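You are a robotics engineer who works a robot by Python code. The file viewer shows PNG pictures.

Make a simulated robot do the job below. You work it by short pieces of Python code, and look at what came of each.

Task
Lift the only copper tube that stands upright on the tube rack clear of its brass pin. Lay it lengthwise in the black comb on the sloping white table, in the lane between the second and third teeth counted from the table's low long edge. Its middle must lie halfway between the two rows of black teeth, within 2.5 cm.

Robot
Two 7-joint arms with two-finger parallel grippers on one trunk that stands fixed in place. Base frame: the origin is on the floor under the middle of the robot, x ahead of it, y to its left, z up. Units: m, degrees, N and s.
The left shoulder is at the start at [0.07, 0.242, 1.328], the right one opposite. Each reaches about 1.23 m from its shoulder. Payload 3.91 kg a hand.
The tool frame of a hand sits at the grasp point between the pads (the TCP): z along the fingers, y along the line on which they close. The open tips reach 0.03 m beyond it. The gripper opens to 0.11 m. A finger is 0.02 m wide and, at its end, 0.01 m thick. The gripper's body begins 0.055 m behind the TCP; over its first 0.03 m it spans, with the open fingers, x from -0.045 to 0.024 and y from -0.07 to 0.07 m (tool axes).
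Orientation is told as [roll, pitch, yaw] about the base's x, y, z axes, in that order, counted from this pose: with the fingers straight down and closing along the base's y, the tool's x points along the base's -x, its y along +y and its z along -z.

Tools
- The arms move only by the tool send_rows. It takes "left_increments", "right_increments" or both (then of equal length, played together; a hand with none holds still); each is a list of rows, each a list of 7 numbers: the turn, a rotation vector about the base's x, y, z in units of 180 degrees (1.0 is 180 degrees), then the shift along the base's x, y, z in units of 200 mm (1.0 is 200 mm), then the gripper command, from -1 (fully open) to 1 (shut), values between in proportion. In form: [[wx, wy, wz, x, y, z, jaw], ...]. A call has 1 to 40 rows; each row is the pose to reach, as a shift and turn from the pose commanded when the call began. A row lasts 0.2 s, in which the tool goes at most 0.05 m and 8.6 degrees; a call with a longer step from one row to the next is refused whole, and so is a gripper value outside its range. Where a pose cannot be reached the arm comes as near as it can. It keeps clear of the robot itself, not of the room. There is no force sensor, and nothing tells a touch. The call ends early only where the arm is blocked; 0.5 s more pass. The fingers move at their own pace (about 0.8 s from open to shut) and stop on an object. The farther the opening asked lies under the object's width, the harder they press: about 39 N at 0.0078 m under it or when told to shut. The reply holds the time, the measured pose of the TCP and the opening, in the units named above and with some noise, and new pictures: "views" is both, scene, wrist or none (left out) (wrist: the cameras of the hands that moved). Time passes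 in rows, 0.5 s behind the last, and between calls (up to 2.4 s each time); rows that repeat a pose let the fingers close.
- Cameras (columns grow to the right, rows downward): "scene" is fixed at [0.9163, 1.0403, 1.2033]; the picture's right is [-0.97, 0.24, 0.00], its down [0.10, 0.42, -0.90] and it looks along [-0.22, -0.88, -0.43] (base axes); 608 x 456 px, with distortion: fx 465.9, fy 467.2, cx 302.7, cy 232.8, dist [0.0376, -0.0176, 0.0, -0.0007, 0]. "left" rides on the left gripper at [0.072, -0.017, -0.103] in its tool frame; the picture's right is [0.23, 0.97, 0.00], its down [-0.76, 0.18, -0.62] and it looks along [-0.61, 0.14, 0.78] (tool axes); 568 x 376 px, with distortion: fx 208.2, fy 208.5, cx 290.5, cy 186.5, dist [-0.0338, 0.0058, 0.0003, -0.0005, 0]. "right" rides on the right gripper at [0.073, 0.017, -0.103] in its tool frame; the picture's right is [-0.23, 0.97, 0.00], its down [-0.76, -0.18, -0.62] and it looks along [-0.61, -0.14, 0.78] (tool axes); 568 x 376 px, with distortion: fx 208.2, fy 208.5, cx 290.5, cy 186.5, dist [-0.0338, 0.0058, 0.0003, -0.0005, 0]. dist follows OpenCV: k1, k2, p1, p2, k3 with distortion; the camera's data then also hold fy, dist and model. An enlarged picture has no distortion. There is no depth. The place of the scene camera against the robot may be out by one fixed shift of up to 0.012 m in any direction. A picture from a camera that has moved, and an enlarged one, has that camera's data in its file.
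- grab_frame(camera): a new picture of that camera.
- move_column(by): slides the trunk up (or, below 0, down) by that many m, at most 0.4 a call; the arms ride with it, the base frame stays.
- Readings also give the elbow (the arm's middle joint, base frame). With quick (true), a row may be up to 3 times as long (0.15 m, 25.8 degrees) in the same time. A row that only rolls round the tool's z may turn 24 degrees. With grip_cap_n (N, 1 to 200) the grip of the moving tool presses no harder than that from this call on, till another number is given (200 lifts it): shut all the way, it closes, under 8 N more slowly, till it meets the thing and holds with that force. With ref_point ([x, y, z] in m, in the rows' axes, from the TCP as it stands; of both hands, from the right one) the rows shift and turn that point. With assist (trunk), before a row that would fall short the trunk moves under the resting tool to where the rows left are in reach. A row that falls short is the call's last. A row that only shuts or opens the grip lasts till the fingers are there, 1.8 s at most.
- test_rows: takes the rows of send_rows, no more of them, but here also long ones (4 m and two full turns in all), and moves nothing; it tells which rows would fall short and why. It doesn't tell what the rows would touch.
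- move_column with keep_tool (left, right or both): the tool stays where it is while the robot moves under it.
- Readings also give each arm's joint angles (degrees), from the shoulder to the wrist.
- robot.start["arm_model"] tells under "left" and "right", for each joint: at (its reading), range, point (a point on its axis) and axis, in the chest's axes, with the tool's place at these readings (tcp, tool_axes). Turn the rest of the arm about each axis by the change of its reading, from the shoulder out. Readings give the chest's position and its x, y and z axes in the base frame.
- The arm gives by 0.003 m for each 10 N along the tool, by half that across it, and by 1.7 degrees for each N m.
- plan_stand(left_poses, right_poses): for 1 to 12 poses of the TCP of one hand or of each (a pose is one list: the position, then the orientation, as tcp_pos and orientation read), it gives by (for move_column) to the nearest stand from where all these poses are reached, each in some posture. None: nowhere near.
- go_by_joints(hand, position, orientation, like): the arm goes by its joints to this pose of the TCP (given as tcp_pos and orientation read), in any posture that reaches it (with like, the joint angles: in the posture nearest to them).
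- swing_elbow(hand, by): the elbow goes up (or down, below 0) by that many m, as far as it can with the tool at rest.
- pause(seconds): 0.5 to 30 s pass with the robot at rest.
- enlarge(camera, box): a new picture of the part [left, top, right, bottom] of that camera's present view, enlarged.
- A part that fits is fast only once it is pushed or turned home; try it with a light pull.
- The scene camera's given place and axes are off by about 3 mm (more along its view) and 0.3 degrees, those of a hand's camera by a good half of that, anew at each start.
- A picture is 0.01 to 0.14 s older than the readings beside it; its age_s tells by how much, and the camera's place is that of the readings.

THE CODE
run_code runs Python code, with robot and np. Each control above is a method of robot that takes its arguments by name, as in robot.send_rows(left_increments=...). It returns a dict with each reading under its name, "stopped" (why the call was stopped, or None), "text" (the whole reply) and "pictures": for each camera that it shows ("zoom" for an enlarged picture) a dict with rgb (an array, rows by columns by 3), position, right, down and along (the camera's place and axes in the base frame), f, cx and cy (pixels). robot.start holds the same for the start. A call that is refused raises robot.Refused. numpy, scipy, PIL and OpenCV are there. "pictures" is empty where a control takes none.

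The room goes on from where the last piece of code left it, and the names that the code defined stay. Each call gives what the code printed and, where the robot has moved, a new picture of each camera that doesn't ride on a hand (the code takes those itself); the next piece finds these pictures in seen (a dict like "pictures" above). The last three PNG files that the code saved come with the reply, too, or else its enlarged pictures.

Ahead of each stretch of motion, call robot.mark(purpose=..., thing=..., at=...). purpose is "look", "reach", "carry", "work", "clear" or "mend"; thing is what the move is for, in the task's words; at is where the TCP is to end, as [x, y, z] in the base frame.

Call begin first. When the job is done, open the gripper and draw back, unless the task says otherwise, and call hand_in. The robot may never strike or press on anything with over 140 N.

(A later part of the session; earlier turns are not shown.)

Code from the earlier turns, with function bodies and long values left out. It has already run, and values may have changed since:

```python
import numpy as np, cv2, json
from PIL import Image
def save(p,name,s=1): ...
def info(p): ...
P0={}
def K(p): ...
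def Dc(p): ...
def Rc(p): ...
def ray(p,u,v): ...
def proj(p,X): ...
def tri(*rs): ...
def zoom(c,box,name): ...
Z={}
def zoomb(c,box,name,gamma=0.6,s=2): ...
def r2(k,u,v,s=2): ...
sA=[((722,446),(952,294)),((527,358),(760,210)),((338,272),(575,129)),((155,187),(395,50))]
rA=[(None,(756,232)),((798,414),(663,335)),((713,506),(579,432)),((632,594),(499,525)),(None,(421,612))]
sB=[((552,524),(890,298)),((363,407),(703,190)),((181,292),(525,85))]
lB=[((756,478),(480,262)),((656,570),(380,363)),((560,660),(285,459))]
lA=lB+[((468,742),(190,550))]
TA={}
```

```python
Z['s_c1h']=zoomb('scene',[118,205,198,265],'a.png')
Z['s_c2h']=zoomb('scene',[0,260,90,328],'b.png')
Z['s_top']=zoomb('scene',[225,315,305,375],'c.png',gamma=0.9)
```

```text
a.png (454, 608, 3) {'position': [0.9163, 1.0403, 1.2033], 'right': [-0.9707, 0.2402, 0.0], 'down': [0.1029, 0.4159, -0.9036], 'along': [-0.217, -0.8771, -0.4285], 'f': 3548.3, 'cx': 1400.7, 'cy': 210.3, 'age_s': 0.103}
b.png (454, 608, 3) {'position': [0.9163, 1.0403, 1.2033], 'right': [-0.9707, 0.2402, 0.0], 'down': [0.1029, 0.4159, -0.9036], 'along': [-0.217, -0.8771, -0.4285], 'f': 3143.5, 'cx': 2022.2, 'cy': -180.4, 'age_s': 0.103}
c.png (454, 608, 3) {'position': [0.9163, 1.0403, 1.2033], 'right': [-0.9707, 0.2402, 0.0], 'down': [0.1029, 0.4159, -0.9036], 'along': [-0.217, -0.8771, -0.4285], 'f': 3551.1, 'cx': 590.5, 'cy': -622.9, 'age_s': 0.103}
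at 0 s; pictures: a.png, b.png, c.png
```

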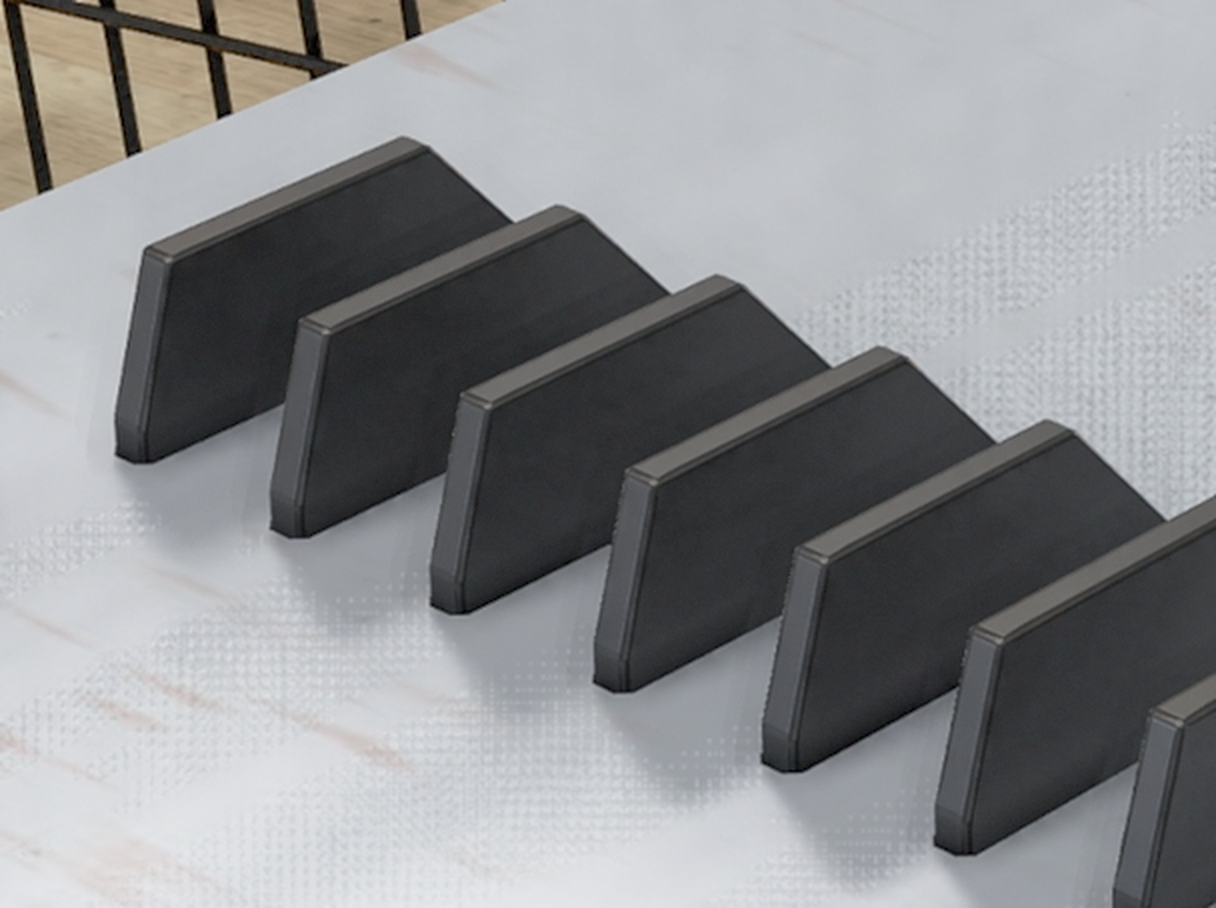

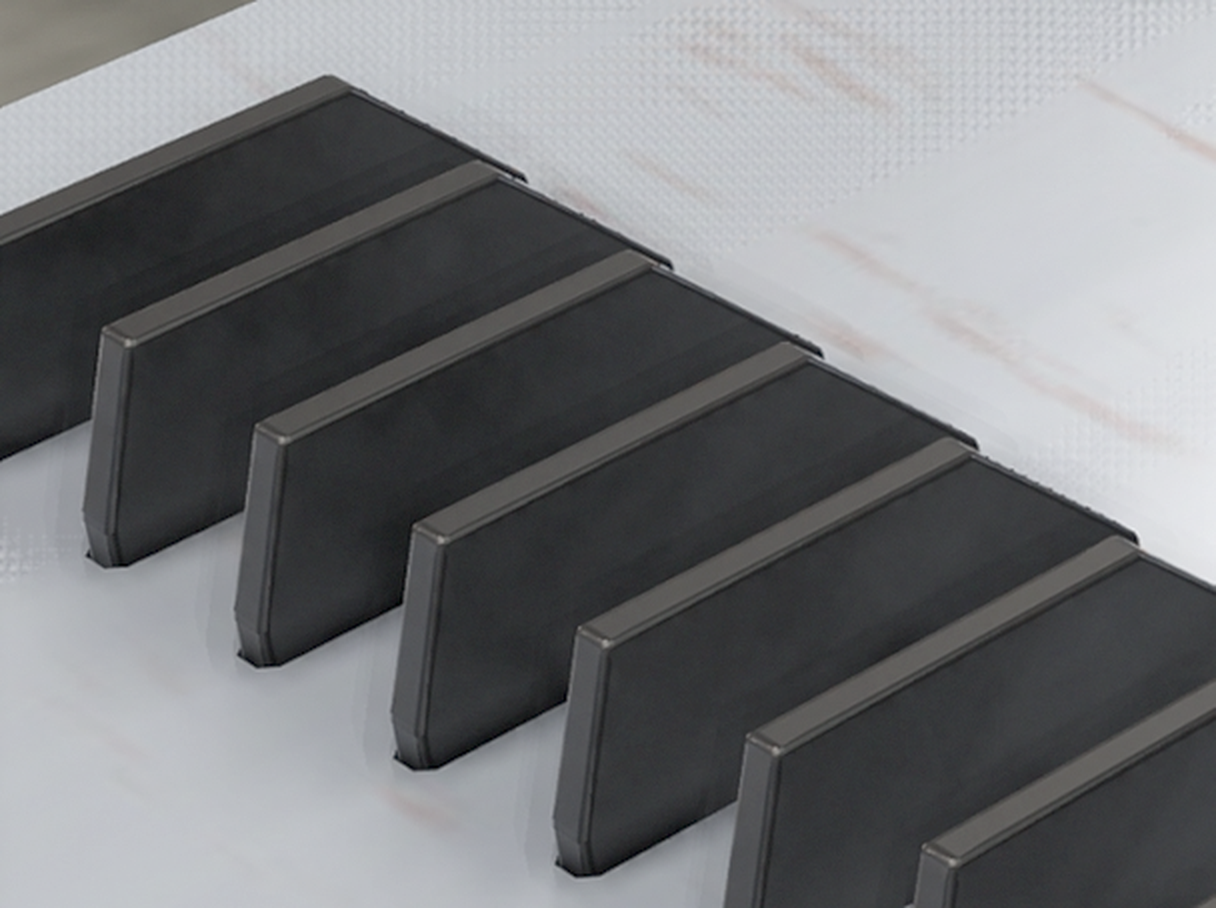

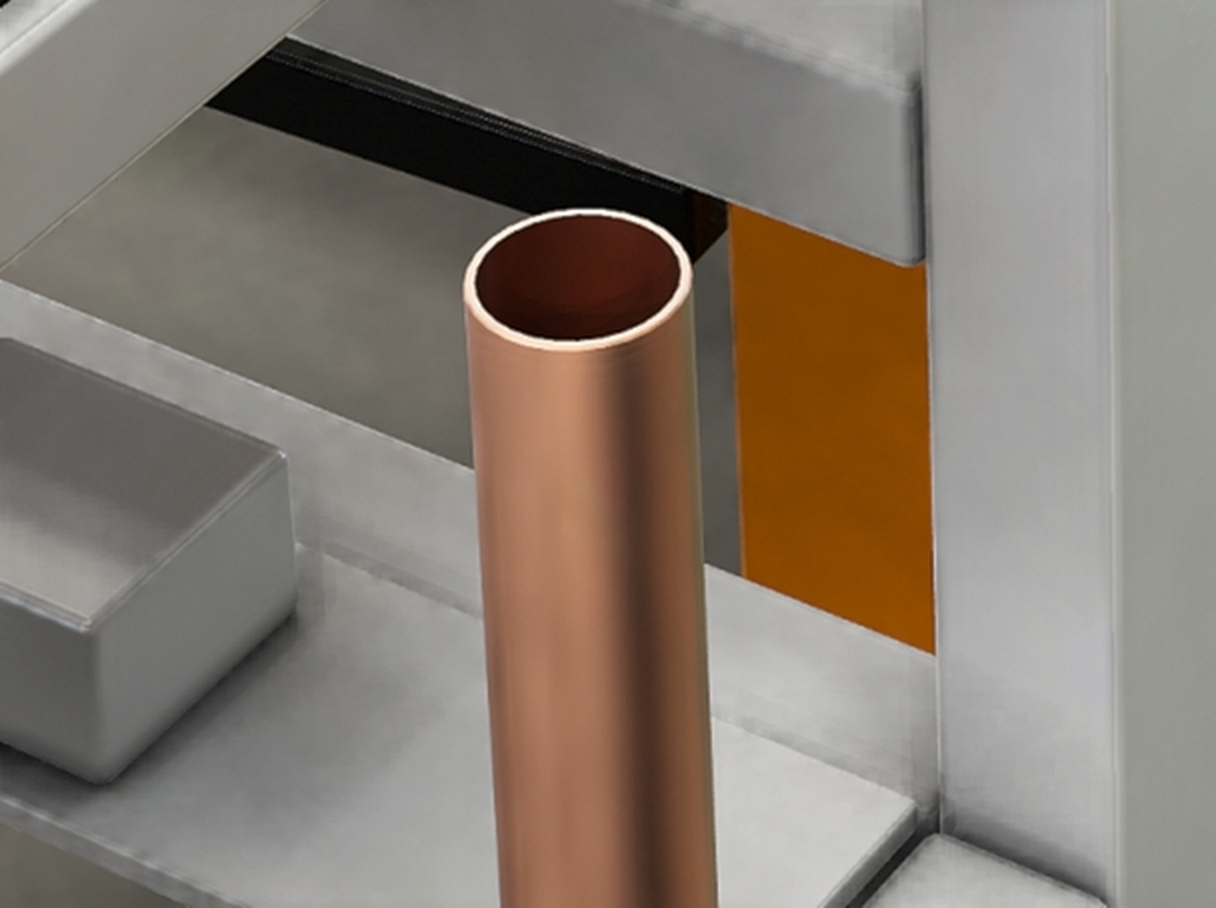

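```python
Z['l_rack']=zoomb('left',[180,35,290,125],'a.png',gamma=0.8)
Z['r_rack']=zoomb('right',[415,22,505,110],'b.png',gamma=0.8)
Z['r_top']=zoomb('right',[510,90,568,140],'c.png',gamma=0.8)
```

```text
a.png (377, 568, 3) {'position': [0.5826, 0.6275, 1.1928], 'right': [-0.2258, 0.9741, -0.0001], 'down': [0.7624, 0.1768, 0.6225], 'along': [0.6064, 0.1404, -0.7827], 'f': 837.8, 'cx': 512.5, 'cy': 624.4, 'age_s': 0.104}
b.png (377, 568, 3) {'position': [0.5669, -0.0289, 1.1557], 'right': [0.2265, 0.974, -0.0016], 'down': [0.763, -0.1764, 0.6219], 'along': [0.6055, -0.1421, -0.783], 'f': 831.7, 'cx': -417.8, 'cy': 686.9, 'age_s': 0.107}
c.png (377, 568, 3) {'position': [0.5669, -0.0289, 1.1557], 'right': [0.2265, 0.974, -0.0016], 'down': [0.763, -0.1764, 0.6219], 'along': [0.6055, -0.1421, -0.783], 'f': 1473.3, 'cx': -1553.3, 'cy': 717.2, 'age_s': 0.107}
at 0 s; pictures: a.png, b.png, c.png
```

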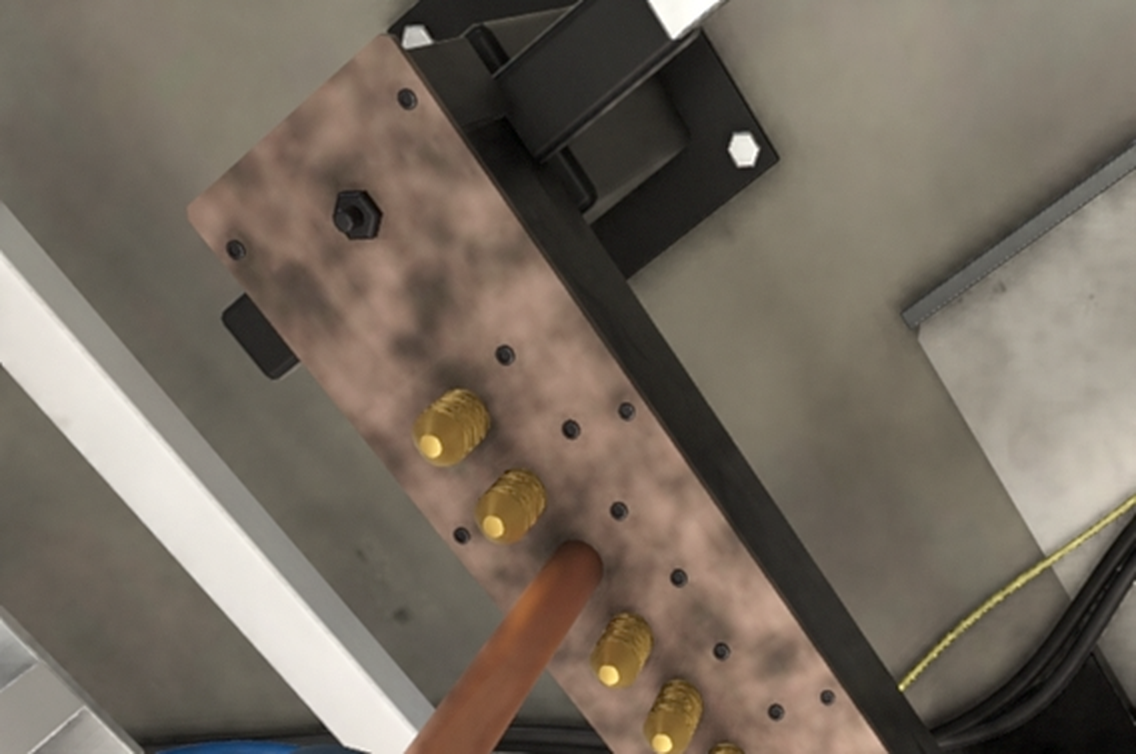

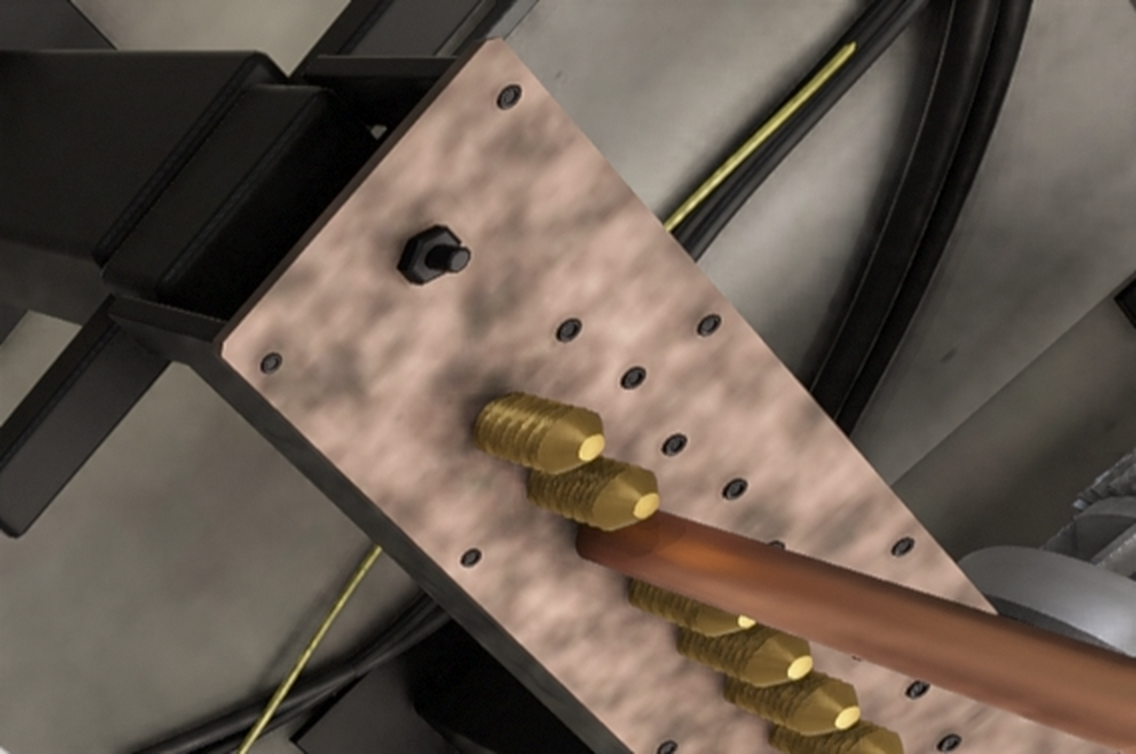

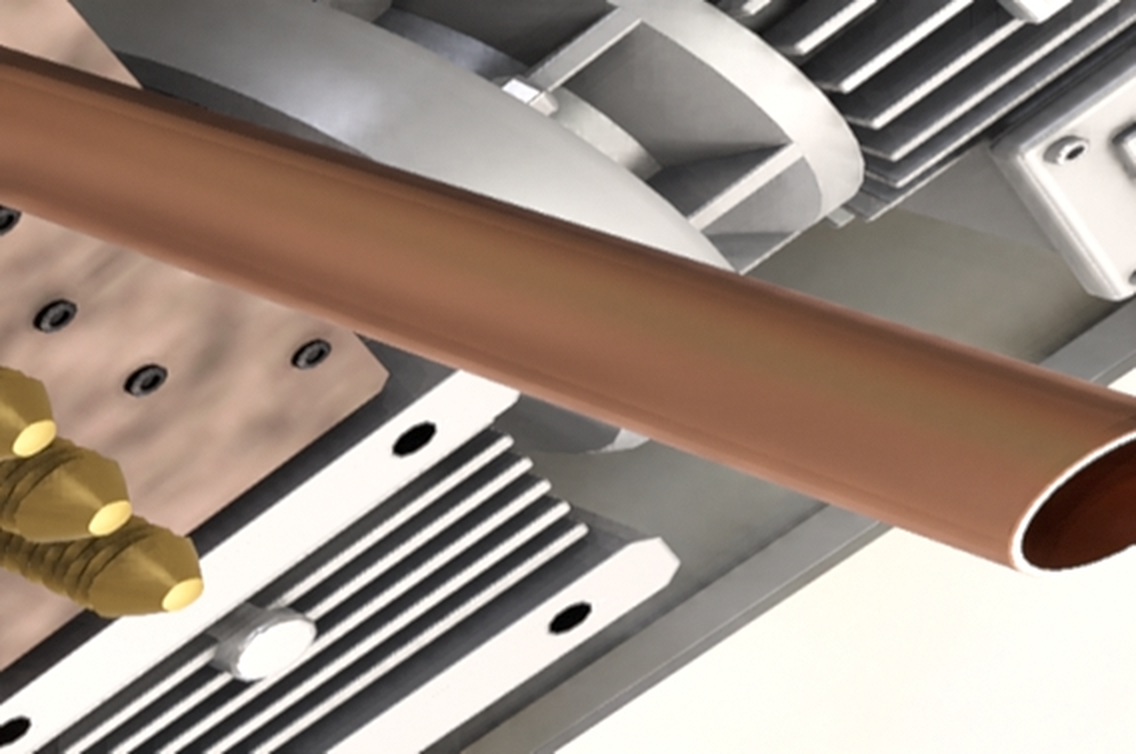

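```python
from scipy.optimize import least_squares
from scipy.spatial.transform import Rotation as Rot
CAM={k:{'s':'scene','l':'left','r':'right'}[k[0]] for k in Z}
SHOT={k:CAM[k]+'0' for k in Z}
OBS=[]
def ob(name,k,u,v,s=2,sig=1.5): OBS.append((name,k,(u+.5)/s-.5,(v+.5)/s-.5,sig))
for i,s in enumerate(sA):
    for e in (0,1): ob(('A',i+1,e),'s_c1',*s[e])
for i,s in zip((10,9,8,7,6,5),[((158,255),(416,143)),((315,328),(570,212)),((476,400),(730,281)),((642,477),(895,353)),((812,555),(1063,427)),((987,636),None)]):
    for e in (0,1):
        if s[e]: ob(('A',i,e),'s_c1h',*s[e])
for i,s in enumerate(lA+[(None,(100,640)),(None,(14,729))]):
    for e in (0,1):
        if s[e]: ob(('A',i+1,e),'l_c2',*s[e])
for i,s in enumerate(rA):
    for e in (0,1):
        if s[e]: ob(('A',i+3,e),'r_c1',*s[e])
for i,s in enumerate(sB):
    for e in (0,1): ob(('B',i+1,e),'s_c2',*s[e])
for i,s in zip((10,9,8,7,6,5,4),[(None,(340,80)),((117,337),(489,168)),((272,433),(642,257)),((429,534),(798,349)),((594,637),(960,445)),((764,744),(1127,542)),((940,854),None)]):
    for e in (0,1):
        if s[e]: ob(('B',i,e),'s_c2h',*s[e])
ob('screw1','s_c1',899,877);ob('screw1','l_c2',1076,368)
ob('footA1n','s_c1',700,677);ob('footA1n','l_c2',908,466,sig=3)
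ob('footA1f','s_c1',1048,430);ob('footA1f','l_c2',500,124,sig=3)
ob('railc','s_tab',1054,395);ob('railc','r_tab',516,110)
ob('fscrew','s_tab',116,122);ob('fscrew','r_tab',229,686)
ob('top','s_top',578,279);ob('top','r_tube',551,283,1,1)
ob('pin1','s_tube',309,396,1,.7);ob('pin1','l_rack',430,446,sig=.7);ob('pin1','r_rack',591,447,sig=.7)
ob('pin2','s_tube',274,441,1,.7);ob('pin2','l_rack',492,526,sig=.7);ob('pin2','r_rack',646,506,sig=.7)
ob('pin4','l_rack',609,675,sig=.7);ob('pin4','r_rack',746,620,sig=1.5)
ob('pin5','l_rack',661,742,sig=.7);ob('pin5','r_rack',800,667,sig=.7)
ob('h1','s_tube',341,328,1,.7);ob('h1','l_rack',235,249,sig=.7);ob('h1','r_rack',271,362,sig=.7)
ob('h2','s_tube',471,389,1,.7);ob('h2','l_rack',407,98,sig=.7);ob('h2','r_rack',509,96,sig=.7)
ob('bolt','s_tube',397,355,1,.7);ob('bolt','l_rack',343,220,sig=1);ob('bolt','r_rack',458,259,sig=.7)
for n,a,b in [('h3',(505,354),(568,330)),('h4',(571,429),(633,377)),('h5',(626,410),(708,324)),('h6',(619,510),(674,443)),('h7',(461,535),(471,557)),('h8',(678,577),(735,488)),('h9',(827,697),(903,546))]:
    ob(n,'l_rack',*a,sig=.7);ob(n,'r_rack',*b,sig=.7)
def frame(yaw,sl,tl):
    R=Rot.from_euler('ZYX',[yaw,tl,-sl]).as_matrix()
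    return R[:,0],-R[:,1],R[:,2]
def camfix(k,cp,sp):
    p=Z[k]; c=cp[CAM[k]]; s=sp.get(SHOT[k],np.zeros(6)); R=Rc(p)
    U,_,Vt=np.linalg.svd(R); R=U@Vt
    q=dict(p); q['position']=np.array(p['position'])+R.T@(c[:3]+s[:3]); R2=Rot.from_rotvec(c[3:]+s[3:]).as_matrix()@R
    q['right'],q['down'],q['along']=R2; return q
def pj(q,X):
    if 'dist' in q: return proj(q,X)[0]
    c=Rc(q)@(X-q['position']); return np.array([q['f']*c[0]/c[2]+q['cx'],q['f']*c[1]/c[2]+q['cy']])
def solve():
    global M
    free=sorted({o[0] for o in OBS if isinstance(o[0],str)})
    shots=sorted({SHOT[o[1]] for o in OBS if CAM[o[1]]!='scene'})
    x0=[0.836,0.177,0.72,np.radians(44.5),0.11,0,0.0345,0.05,0.068,0.27]+[0]*18+[0]*(6*len(shots))
    for n in free: x0+=list(tri(*[ray(Z[o[1]],o[2],o[3]) for o in OBS if o[0]==n])[0])
    def un(x):
        m={'O':x[:3],'yaw':x[3],'sl':x[4],'tl':x[5],'pitch':x[6],'LA':x[7],'LB':x[8],'D':x[9]}
        m['u'],m['v'],m['n']=frame(*x[3:6])
        m['cp']={c:x[10+6*i:16+6*i] for i,c in enumerate(['scene','left','right'])}
        m['sp']={s:x[28+6*i:34+6*i] for i,s in enumerate(shots)}
        j=28+6*len(shots); m['pts']={n:x[j+3*i:j+3*i+3] for i,n in enumerate(free)}
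        return m
    def pt(m,n):
        if isinstance(n,str): return m['pts'][n]
        row,i,e=n; s=(0 if row=='A' else m['D'])+(0.5-e)*m['L'+row]
        return m['O']+s*m['u']+(i-1)*m['pitch']*m['v']
    def res(x):
        m=un(x); r=[]; Q={k:camfix(k,m['cp'],m['sp']) for k in {o[1] for o in OBS}}
        for n,k,u,v,sg in OBS: r+=list((pj(Q[k],pt(m,n))-[u,v])/sg)
        r+=list(m['cp']['scene']/np.array([.006]*3+[.004]*3))
        for c in('left','right'): r+=list(m['cp'][c]/np.array([.0013,.0013,.002]+[.0025]*3))
        for s in shots: r+=list(m['sp'][s]/np.array([.0004]*3+[.001]*3))
        r.append(m['tl']/0.002)
        return np.array(r)
    s=least_squares(res,np.array(x0),x_scale=0.01,loss='soft_l1'); M=un(s.x); M['pt']=lambda n:pt(M,n); M['res']=res(s.x); M['cov']=np.linalg.inv(s.jac.T@s.jac)
    print('rms',np.sqrt(np.mean(M['res']**2)))
    for k in('O','pitch','LA','LB','D','u','v','n','cp','sp'): print(k,M[k])
    print('yaw,slope,tilt',np.degrees([M['yaw'],M['sl'],M['tl']]),'sd',np.sqrt(np.diag(M['cov'])[:10]))
    for i,o in enumerate(OBS):
        if np.abs(M['res'][2*i:2*i+2]).max()>2: print('big',o,M['res'][2*i:2*i+2])
solve()
for n,p in M['pts'].items(): print(n,p)
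```

```text
rms 0.3690557074154959
O [0.836  0.171  0.7138]
pitch 0.03431583753735514
LA 0.05131542742021355
LB 0.05264199606883495
D 0.29604192777463917
u [0.7085 0.7057 0.0004]
v [ 0.7    -0.7028  0.1269]
n [-0.0899  0.0896  0.9919]
cp {'scene': array([-0.0005,  0.0092,  0.0004, -0.0029, -0.0022, -0.0046]), 'left': array([-0.    , -0.0001, -0.0027, -0.0016, -0.0005,  0.0002]), 'right': array([ 0.0002,  0.0002,  0.0012,  0.0005, -0.0002, -0.0007])}
sp {'left0': array([-0.    , -0.    , -0.0001, -0.0002, -0.0001,  0.    ]), 'right0': array([ 0.    ,  0.    ,  0.    ,  0.0001, -0.    , -0.0001])}
yaw,slope,tilt [44.8882  7.2927 -0.0245] sd [0.0023 0.0015 0.003  0.0026 0.0033 0.0018 0.0002 0.0003 0.0003 0.0012]
bolt [0.725  0.3963 0.4592]
footA1f [0.8031 0.1364 0.6805]
footA1n [0.8604 0.1956 0.6822]
fscrew [ 0.9677 -0.2307  0.7297]
h1 [0.7483 0.349  0.439 ]
h2 [0.6833 0.4142 0.4389]
h3 [0.7621 0.4531 0.4389]
h4 [0.784  0.4809 0.439 ]
h5 [0.7717 0.5025 0.4389]
h6 [0.8115 0.5028 0.439 ]
h7 [0.8371 0.4375 0.4391]
h8 [0.8334 0.5302 0.4396]
h9 [0.8712 0.6017 0.4394]
pin1 [0.789  0.4376 0.4887]
pin2 [0.814  0.4622 0.4889]
pin4 [0.8648 0.5118 0.4872]
pin5 [0.8881 0.5363 0.4894]
railc [0.6479 0.028  0.6902]
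screw1 [0.8378 0.2246 0.6642]
top [0.8391 0.4861 0.7683]
at 0 s; pictures: none, as the robot has not moved
```

```python
R0=np.diag([-1.,1,-1])
def o2R(o): return Rot.from_euler('xyz',o,degrees=True).as_matrix()@R0
def R2o(R):
    import warnings
    with warnings.catch_warnings():
        warnings.simplefilter('ignore'); return Rot.from_matrix(R@R0).as_euler('xyz',degrees=True)
cmd={'p':np.array([0.655,0.6444,1.0903]),'R':o2R([0,0,0])}
def rows(poses,c=None):
    c=c or cmd
    return [[*(Rot.from_matrix(R@c['R'].T).as_rotvec()/np.pi),*((p-c['p'])/0.2),float(j)] for p,R,j in poses]
def tolist(r): return [[float(x) for x in a] for a in r]
def Rgrasp(az):
    a=np.array([np.cos(np.radians(az)),np.sin(np.radians(az)),0]); x=np.array([0,0,-1.]); return np.c_[x,np.cross(a,x),a]
u,v,n=M['u'],M['v'],M['n']
Rpl=np.c_[-u,np.cross(-n,-u),-n]
lane=M['O']+M['D']/2*u+1.5*M['pitch']*v-(0.0325-0.011)*n
print('lane',lane,R2o(Rpl))
tube=np.array([0.8391,0.4865,0.615])
for az in (10,25,45):
    Rg=Rgrasp(az); g=tube-0.0215*Rg[:,2]; pl=lane+0.0215*n
    ps=[(g-0.11*Rg[:,2]+[0,0,.02],Rg,-1),(g,Rg,-1),(g+[0,0,.1],Rg,1),(pl+0.1*n,Rpl,1),(pl,Rpl,1),(pl+0.15*n,Rpl,1)]
    print(az,robot.test_rows(left_increments=tolist(rows(ps)))['text'])
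    print(robot.plan_stand(left_poses=[[*map(float,p),*map(float,R2o(R))] for p,R,j in ps])['text'])
```

```text
lane [0.9789 0.2373 0.6991] [-7.2927 -0.0245 44.8882]
10 every row is in reach
by: -0.3
25 every row is in reach
by: -0.3
45 every row is in reach
by: -0.3
at 0 s; pictures: scene
```

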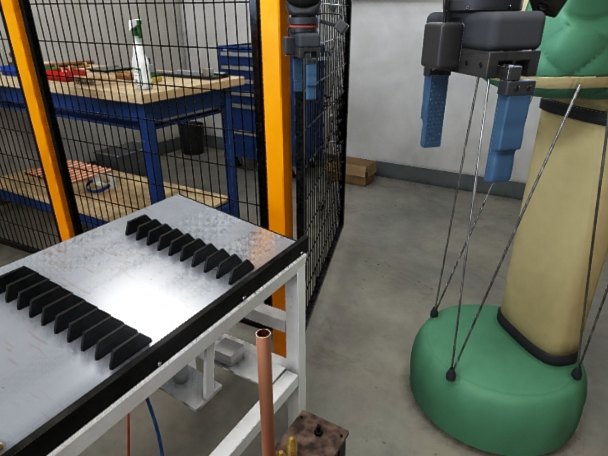

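```python
print('bracket',tri(ray(Z['l_tube'],280,30),ray(P0['right'],927/2,8/2)))
def ease(N,ramp=0.3):
    t=np.linspace(0,1,2001); w=np.minimum(1,np.minimum(t,1-t)/ramp); w=np.sin(w*np.pi/2)**1.5
    s=np.cumsum(w); s=(s-s[0])/(s[-1]-s[0]); return np.interp(np.arange(1,N+1)/N,t,s)
def bez(P,t):
    P=[np.array(p,float) for p in P]
    while len(P)>1: P=[(1-t)*a+t*b for a,b in zip(P[:-1],P[1:])]
    return P[0]
def arcpar(P):
    t=np.linspace(0,1,501); X=np.array([bez(P,a) for a in t]); s=np.r_[0,np.cumsum(np.linalg.norm(np.diff(X,axis=0),axis=1))]
    return lambda f: bez(P,np.interp(f*s[-1],s,t))
def slerp(Ra,Rb,t): return Rot.from_rotvec(t*Rot.from_matrix(Rb@Ra.T).as_rotvec()).as_matrix()@Ra
def jaw(w): return 1-2*w/0.11
def steps(ps):
    q=[(cmd['p'],cmd['R'],0)]+ps
    print('max step',max(np.linalg.norm(a[0]-b[0]) for a,b in zip(q,q[1:])),max(np.degrees(Rot.from_matrix(a[1]@b[1].T).magnitude()) for a,b in zip(q,q[1:])),len(ps))
def go(ps,**kw):
    global last
    last=robot.send_rows(left_increments=tolist(rows(ps)),**kw); print(last['text'])
    if last['stopped'] is None: cmd['p'],cmd['R']=ps[-1][0].copy(),ps[-1][1].copy()
    return last
Rg=Rgrasp(30); a=Rg[:,2]; g=tube-0.0215*a; pre=g-0.07*a
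f=arcpar([cmd['p'],cmd['p']+[0,-0.06,-0.16],pre-0.08*a+[0,0,0.07],pre])
ps1=[(f(s),slerp(cmd['R'],Rg,min(1,s/0.97)),-1+(jaw(0.07)+1)*s) for s in ease(20)]
steps(ps1)
for p,R,j in ps1: print(p,R2o(R).round(0),'cam',p+R@[0.072,-0.017,-0.103])
print(robot.test_rows(left_increments=tolist(rows(ps1)))['text'])
pl=lane+0.0215*n
print(robot.test_rows(left_increments=tolist(rows([ps1[-1],(g+0.02*a-[0,0,.02],Rg,1),(g+[0,0,.1],Rg,1),(pl+0.1*n,Rpl,1),(pl+[0.02,0,-0.015],Rpl,1)])))['text'])
```

```text
bracket (array([0.6332, 0.4933, 0.3378]), [0.0025, 0.0025])
max step 0.03696291097112411 6.59148102201908 20
[0.655  0.6437 1.0884] [ 0. -0.  0.] cam [0.5824 0.6264 1.191 ]
[0.655  0.6405 1.0802] [ 0. -2.  0.] cam [0.58   0.622  1.1807]
[0.6553 0.6338 1.0639] [ 1. -5.  1.] cam [0.5755 0.6129 1.1602]
[0.6561 0.6231 1.0401] [ 2. -9.  2.] cam [0.5696 0.5986 1.1297]
[0.6576 0.6089 1.0107] [  3. -15.   3.] cam [0.5637 0.5799 1.091 ]
[0.6599 0.5923 0.9784] [  5. -21.   5.] cam [0.559  0.5585 1.0475]
[0.6629 0.5749 0.946 ] [  6. -27.   6.] cam [0.5563 0.5363 1.0028]
[0.6665 0.5573 0.9137] [  7. -33.   7.] cam [0.5557 0.514  0.9576]
[0.6708 0.5395 0.8816] [  8. -40.   8.] cam [0.5573 0.4919 0.9121]
[0.6759 0.5218 0.8495] [  9. -46.   9.] cam [0.5612 0.4702 0.8664]
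[0.6817 0.5043 0.8175] [ 10. -52.  10.] cam [0.5675 0.4492 0.8205]
[0.6885 0.4874 0.7853] [ 11. -59.  11.] cam [0.5764 0.4291 0.7745]
[0.6965 0.4713 0.753 ] [ 12. -65.  12.] cam [0.588  0.4104 0.7286]
[0.706  0.4567 0.7204] [ 13. -72.  13.] cam [0.6026 0.3936 0.6828]
[0.7173 0.4445 0.6882] [ 13. -78.  13.] cam [0.6204 0.3798 0.6381]
[0.7301 0.437  0.6591] [ 14. -83.  14.] cam [0.6401 0.3713 0.5985]
[0.7429 0.4352 0.6366] [ 15. -88.  15.] cam [0.6591 0.3691 0.5681]
[0.753  0.4375 0.6226] [ 30. -90.   0.] cam [0.6723 0.3713 0.5506]
[0.7586 0.44   0.6163] [ 30. -90.   0.] cam [0.6779 0.3738 0.5443]
[0.7599 0.4408 0.615 ] [ 30. -90.   0.] cam [0.6792 0.3745 0.543 ]
every row is in reach
every row is in reach
at 0 s; pictures: scene
```

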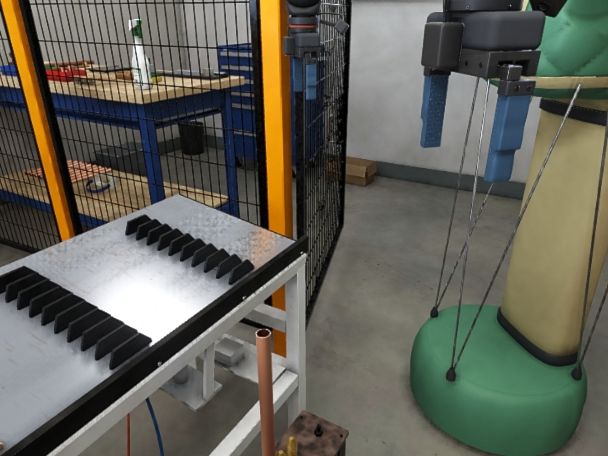

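```python
robot.mark(purpose='reach',thing='upright copper tube',at=[float(x) for x in g])
r=go(ps1,views='wrist')
P1=r['pictures']['left']; save(P1,'a.png',2); print(info(P1))
```

```text
time: 5.4
left_tcp_pos: [0.7576, 0.4405, 0.6168]
left_orientation: [8.6, -89.9, 21.3]
left_opening: 0.0701
left_joint angles: [7.9, 28.8, -34.2, 72.9, -77.3, -55.0, 119.9]
left_elbow: [0.1648, 0.4861, 0.853]
right_tcp_pos: [0.6394, -0.0452, 1.0504]
right_orientation: [-0.1, 0.2, 0.0]
right_opening: 0.11
right_joint angles: [124.9, 17.0, -141.4, 118.2, -70.9, 42.9, -102.8]
right_elbow: [0.5148, -0.3794, 1.6026]
left joints allow a turn about the tool's z of: [300.0, -50.0]
trunk travel left (down, up): [-0.773, 0.167]
chest position: [0.0111, 0.0021, 1.3262]
chest axes: [[1.0, 0.0, -0.008], [0.0, 1.0, -0.0016], [0.008, 0.0016, 1.0]]
{'position': [0.6771, 0.3738, 0.5437], 'right': [-0.4851, 0.8445, -0.2273], 'down': [-0.6286, -0.1559, 0.7619], 'along': [0.6079, 0.5125, 0.6065], 'f': 208.2, 'cx': 290.5, 'cy': 186.5, 'fy': 208.5, 'dist': [-0.0338, 0.0058, 0.0003, -0.0005, 0.0], 'model': 'radial', 'age_s': 0.107}
at 5 s; pictures: scene, a.png
```

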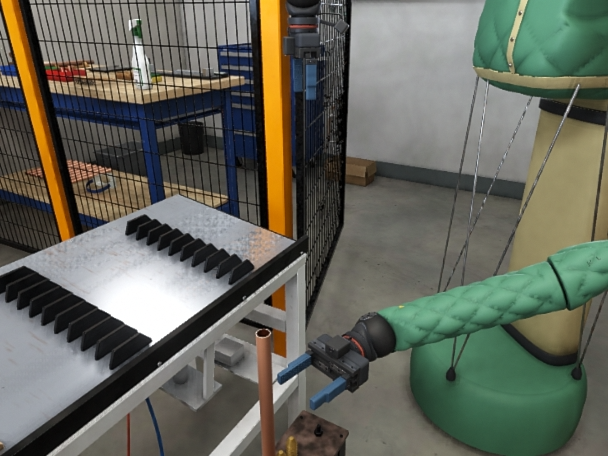

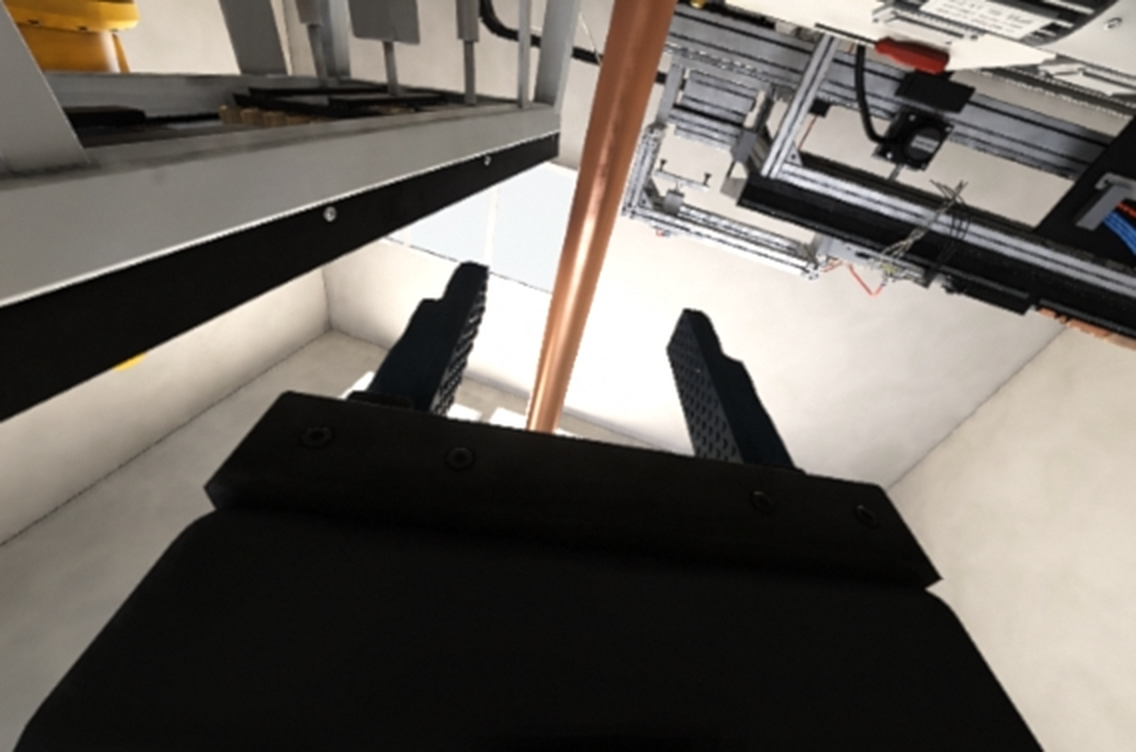

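```python
def zz(key,c,box,name,shot,gamma=0.7):
    r=robot.enlarge(camera=c,box=box); p=r['pictures']['zoom']
    im=(255*(p['rgb']/255.)**gamma).astype(np.uint8)
    Image.fromarray(im).resize((im.shape[1]*2,im.shape[0]*2),Image.LANCZOS).save(name)
    Z[key]=p; CAM[key]=c; SHOT[key]=shot; print(key,info(p),{k:r[k] for k in r if k.startswith('left_t') or k.startswith('left_o')})
zz('l1_f','left',[205,110,375,222],'a.png','left1',0.5)
zz('l1_t','left',[150,0,360,140],'b.png','left1')
zz('s1_f','scene',[250,350,350,425],'c.png','scene0')
r=robot.grab_frame(camera='left');print(r['text'])
```

```text
l1_f {'position': [0.6771, 0.3738, 0.5437], 'right': [-0.4851, 0.8445, -0.2273], 'down': [-0.6286, -0.1559, 0.7619], 'along': [0.6079, 0.5125, 0.6065], 'f': 688.7, 'cx': 285.3, 'cy': 256.9, 'age_s': 0.107} {}
l1_t {'position': [0.6771, 0.3738, 0.5437], 'right': [-0.4851, 0.8445, -0.2273], 'down': [-0.6286, -0.1559, 0.7619], 'along': [0.6079, 0.5125, 0.6065], 'f': 535.1, 'cx': 378.7, 'cy': 496.0, 'age_s': 0.107} {}
s1_f {'position': [0.9163, 1.0403, 1.2033], 'right': [-0.9707, 0.2402, 0.0], 'down': [0.1029, 0.4159, -0.9036], 'along': [-0.217, -0.8771, -0.4285], 'f': 2838.6, 'cx': 320.1, 'cy': -708.3, 'age_s': 0.105} {}
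taken
at 5 s; pictures: a.png, b.png, c.png
```

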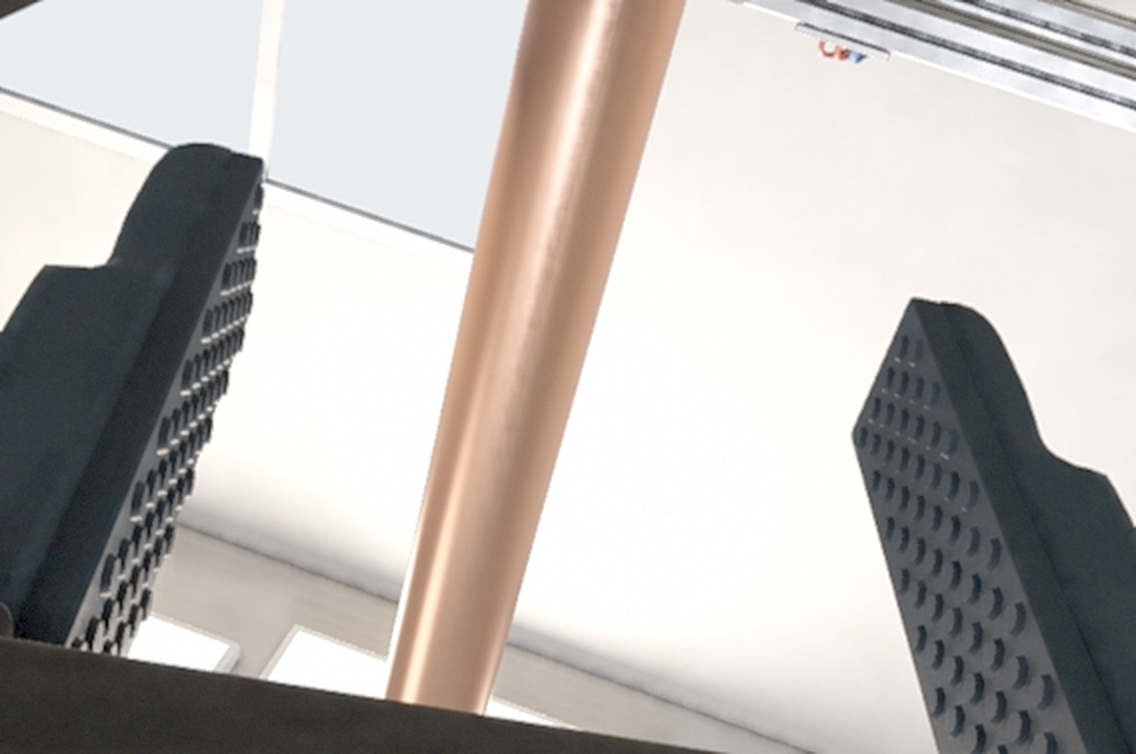

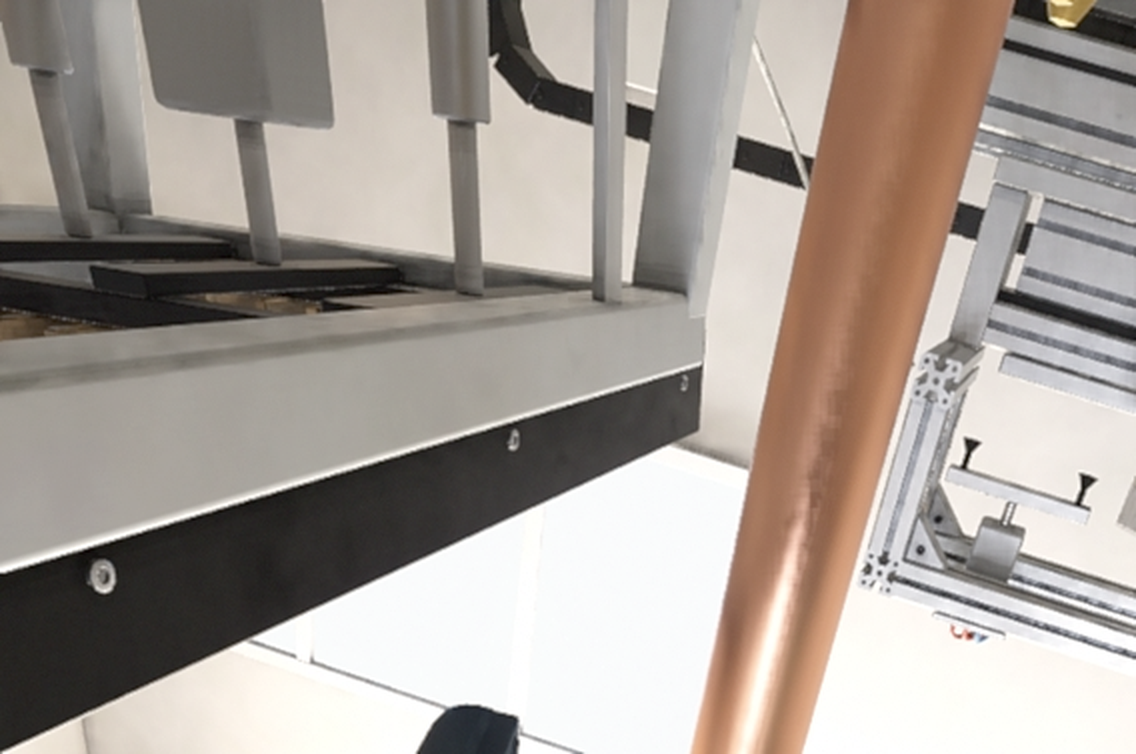

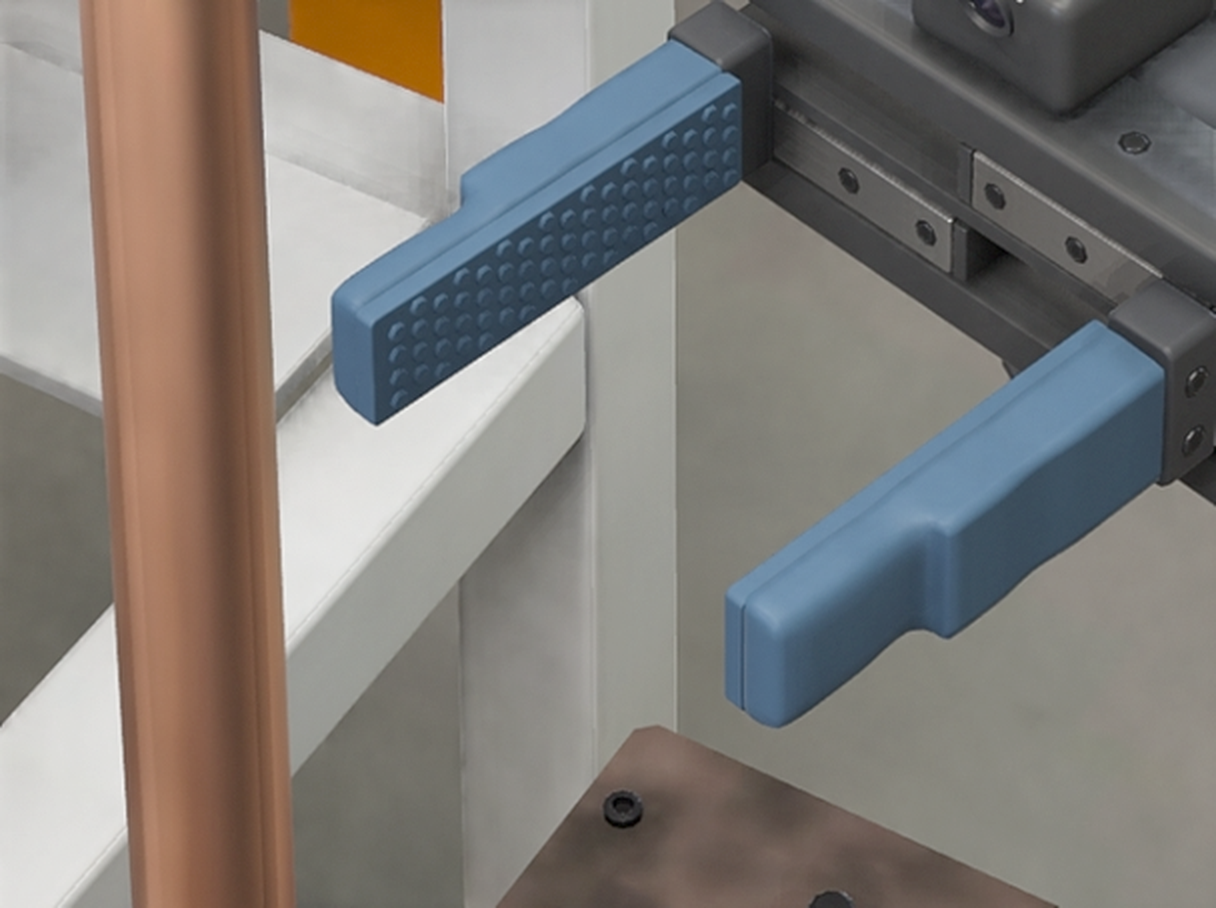

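```python
tcp1=np.array(last['left_tcp_pos']); Rt1=o2R(last['left_orientation'])
print('cam in tool',Rt1.T@(np.array(P1['position'])-tcp1), Rc(P1)@Rt1)
ob('screw2','s_c2',1146,700);ob('screw2','l1_t',102,576)
ob('tipRb','s1_f',377,425);ob('tipRb','l1_f',262,158)
ob('tipLt','s1_f',726,595,sig=2);ob('tipLt','l1_f',851,435)
ob('tipLb','s1_f',726,698,sig=2);ob('tipLb','l1_f',914,298)
solve()
for k in('tipRb','tipLt','tipLb'): print(k,Rt1.T@(M['pts'][k]-tcp1))
print(M['pts']['top'],M['pts']['pin2'],M['pts']['pin4'])
def edges(key,vs,u0,u1):
    im=Z[key]['rgb'].astype(float); c=(im[...,0]-im[...,2])/(im.sum(2)+30); out=[]
    for vv in vs:
        row=c[vv,u0:u1]; m=row>0.06
        idx=np.where(m)[0]
        out.append((vv,u0+idx[0]-.5,u0+idx[-1]+.5))
    return out
print(edges('l1_f',range(10,340,40),180,360)); print(edges('l1_t',range(30,370,40),330,520)); print(edges('s1_f',range(80,450,40),20,160))
```

```text
cam in tool [ 0.0733 -0.0177 -0.1029] [[ 0.2276  0.9739  0.0008]
 [-0.7608  0.1784 -0.624 ]
 [-0.6078  0.1414  0.7814]]
rms 0.3643468424456718
O [0.8341 0.171  0.7151]
pitch 0.034249672249832476
LA 0.0512126567762386
LB 0.05253422282090323
D 0.2954275266099058
u [0.7086 0.7056 0.0005]
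v [ 0.6999 -0.703   0.1264]
n [-0.0895  0.0893  0.992 ]
cp {'scene': array([ 0.0008,  0.0075,  0.0021, -0.0026, -0.0024, -0.0043]), 'left': array([-0.0004, -0.0005, -0.0035, -0.0026, -0.0001, -0.0001]), 'right': array([ 0.0003, -0.0002,  0.0005, -0.0002, -0.0004, -0.0005])}
sp {'left0': array([-0.    ,  0.    , -0.0001, -0.0002,  0.    ,  0.0001]), 'left1': array([-0.    , -0.    ,  0.    , -0.0001, -0.    , -0.0001]), 'right0': array([ 0.    , -0.    ,  0.    , -0.    , -0.0001, -0.0001])}
yaw,slope,tilt [44.8791  7.2638 -0.0272] sd [0.0011 0.0015 0.0015 0.0025 0.0033 0.0018 0.0001 0.0003 0.0002 0.0009]
tipRb [ 0.0101 -0.0364  0.0294]
tipLt [-0.0096  0.0358  0.0304]
tipLb [0.0098 0.0357 0.0299]
[0.8372 0.4853 0.7695] [0.8121 0.4616 0.4907] [0.8627 0.5111 0.489 ]
[(10, np.float64(261.5), np.float64(340.5)), (50, np.float64(252.5), np.float64(328.5)), (90, np.float64(244.5), np.float64(317.5)), (130, np.float64(235.5), np.float64(306.5)), (170, np.float64(227.5), np.float64(294.5)), (210, np.float64(218.5), np.float64(283.5)), (250, np.float64(210.5), np.float64(272.5)), (290, np.float64(204.5), np.float64(261.5)), (330, np.float64(195.5), np.float64(255.5))]
[(30, np.float64(416.5), np.float64(498.5)), (70, np.float64(371.5), np.float64(487.5)), (110, np.float64(400.5), np.float64(477.5)), (150, np.float64(391.5), np.float64(464.5)), (190, np.float64(383.5), np.float64(453.5)), (230, np.float64(374.5), np.float64(483.5)), (270, np.float64(367.5), np.float64(430.5)), (310, np.float64(359.5), np.float64(419.5)), (350, np.float64(350.5), np.float64(408.5))]
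[(80, np.float64(43.5), np.float64(131.5)), (120, np.float64(45.5), np.float64(133.5)), (160, np.float64(48.5), np.float64(135.5)), (200, np.float64(50.5), np.float64(137.5)), (240, np.float64(51.5), np.float64(138.5)), (280, np.float64(54.5), np.float64(140.5)), (320, np.float64(57.5), np.float64(141.5)), (360, np.float64(60.5), np.float64(143.5)), (400, np.float64(62.5), np.float64(146.5)), (440, np.float64(64.5), np.float64(148.5))]
at 5 s; pictures: none, as the robot has not moved
```

```python
def Q(k): return camfix(k,M['cp'],M['sp'])
E=[('l1_f',261.5,10),('l1_f',340.5,10),('l1_f',244.5,90),('l1_f',317.5,90),('l1_f',227.5,170),('l1_f',294.5,170),('l1_f',210.5,250),('l1_f',272.5,250),
('l1_t',416.5,30),('l1_t',498.5,30),('l1_t',391.5,150),('l1_t',464.5,150),('l1_t',367.5,270),('l1_t',430.5,270),('l1_t',350.5,350),('l1_t',408.5,350),
('s1_f',43.5,80),('s1_f',131.5,80),('s1_f',50.5,200),('s1_f',137.5,200),('s1_f',64.5,440),('s1_f',148.5,440),('s_top',232,150),('s_top',346.5,150),('s_top',249,450),('s_top',358.5,450)]
RS=[ray(Q(k),a_,b_) for k,a_,b_ in E]
def rs(x):
    c=np.array([x[0],x[1],0.615]); d=np.array([x[2],x[3],1.]); d/=np.linalg.norm(d); o=[]
    for (p,w) in RS:
        m=np.cross(w,d); m/=np.linalg.norm(m); o.append(abs((c-p)@m)-x[4])
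    return np.array(o)*1000
s=least_squares(rs,[0.8375,0.486,0,0,0.011],x_scale=.001); print(s.x,s.fun.round(2))
tc=np.array([s.x[0],s.x[1],0.615]); print('tube in tool',Rt1.T@(tc-tcp1),'axis in tool',Rt1.T@[s.x[2],s.x[3],1])
print('cmd-meas',cmd['p']-tcp1)
```

```text
[0.8371 0.4869 0.0032 0.0029 0.0109] [-0.19  0.08 -0.12 -0.07 -0.05 -0.25  0.04 -0.11  0.14  0.05  0.13 -0.04
 -0.23 -0.15 -0.15  0.    0.02 -0.07  0.08  0.14  0.19  0.32 -0.04  0.14
  0.16 -0.03]
tube in tool [0.0016 0.0006 0.0921] axis in tool [-1.      0.0012  0.0025]
cmd-meas [ 0.0023  0.0003 -0.0018]
at 5 s; pictures: none, as the robot has not moved
```

```python
g=cmd['p']+Rg@[0,0.0008,0.0706]
p0=cmd['p'].copy()
ps=[(p0+(g-p0)*s_,Rg,jaw(0.07-0.025*s_)) for s_ in ease(6,0.45)]
steps(ps)
robot.mark(purpose='reach',thing='upright copper tube',at=[float(x) for x in g])
r=go(ps,views='wrist')
zz('l2_f','left',[205,70,375,222],'a.png','left2',0.6)
zz('s2_f','scene',[230,355,330,430],'c.png','scene0')
```

```text
max step 0.019033770123601225 5.9349958337364456e-15 6
time: 7.3
left_tcp_pos: [0.819, 0.4767, 0.6163]
left_orientation: [-18.8, -89.7, 48.8]
left_opening: 0.0453
left_joint angles: [14.2, 27.9, -34.2, 64.1, -78.2, -50.6, 123.5]
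left_elbow: [0.2204, 0.4783, 0.8638]
right_tcp_pos: [0.6396, -0.0453, 1.0503]
right_orientation: [-0.1, 0.2, 0.0]
right_opening: 0.11
right_joint angles: [124.9, 17.1, -141.4, 118.3, -70.9, 42.9, -102.8]
right_elbow: [0.5155, -0.3789, 1.6054]
left joints allow a turn about the tool's z of: [300.0, -40.0]
trunk travel left (down, up): [-0.773, 0.167]
chest position: [0.0113, 0.0024, 1.3259]
chest axes: [[1.0, -0.0001, -0.0085], [0.0001, 1.0, -0.0017], [0.0085, 0.0017, 1.0]]
l2_f {'position': [0.7381, 0.4079, 0.5443], 'right': [-0.4875, 0.8426, -0.2289], 'down': [-0.6253, -0.1539, 0.7651], 'along': [0.6094, 0.5161, 0.6018], 'f': 509.4, 'cx': 284.9, 'cy': 289.2, 'age_s': 0.124} {}
s2_f {'position': [0.9163, 1.0403, 1.2033], 'right': [-0.9707, 0.2402, 0.0], 'down': [0.1029, 0.4159, -0.9036], 'along': [-0.217, -0.8771, -0.4285], 'f': 2843.2, 'cx': 441.8, 'cy': -739.8, 'age_s': 0.123} {}
at 7 s; pictures: scene, a.png, c.png
```

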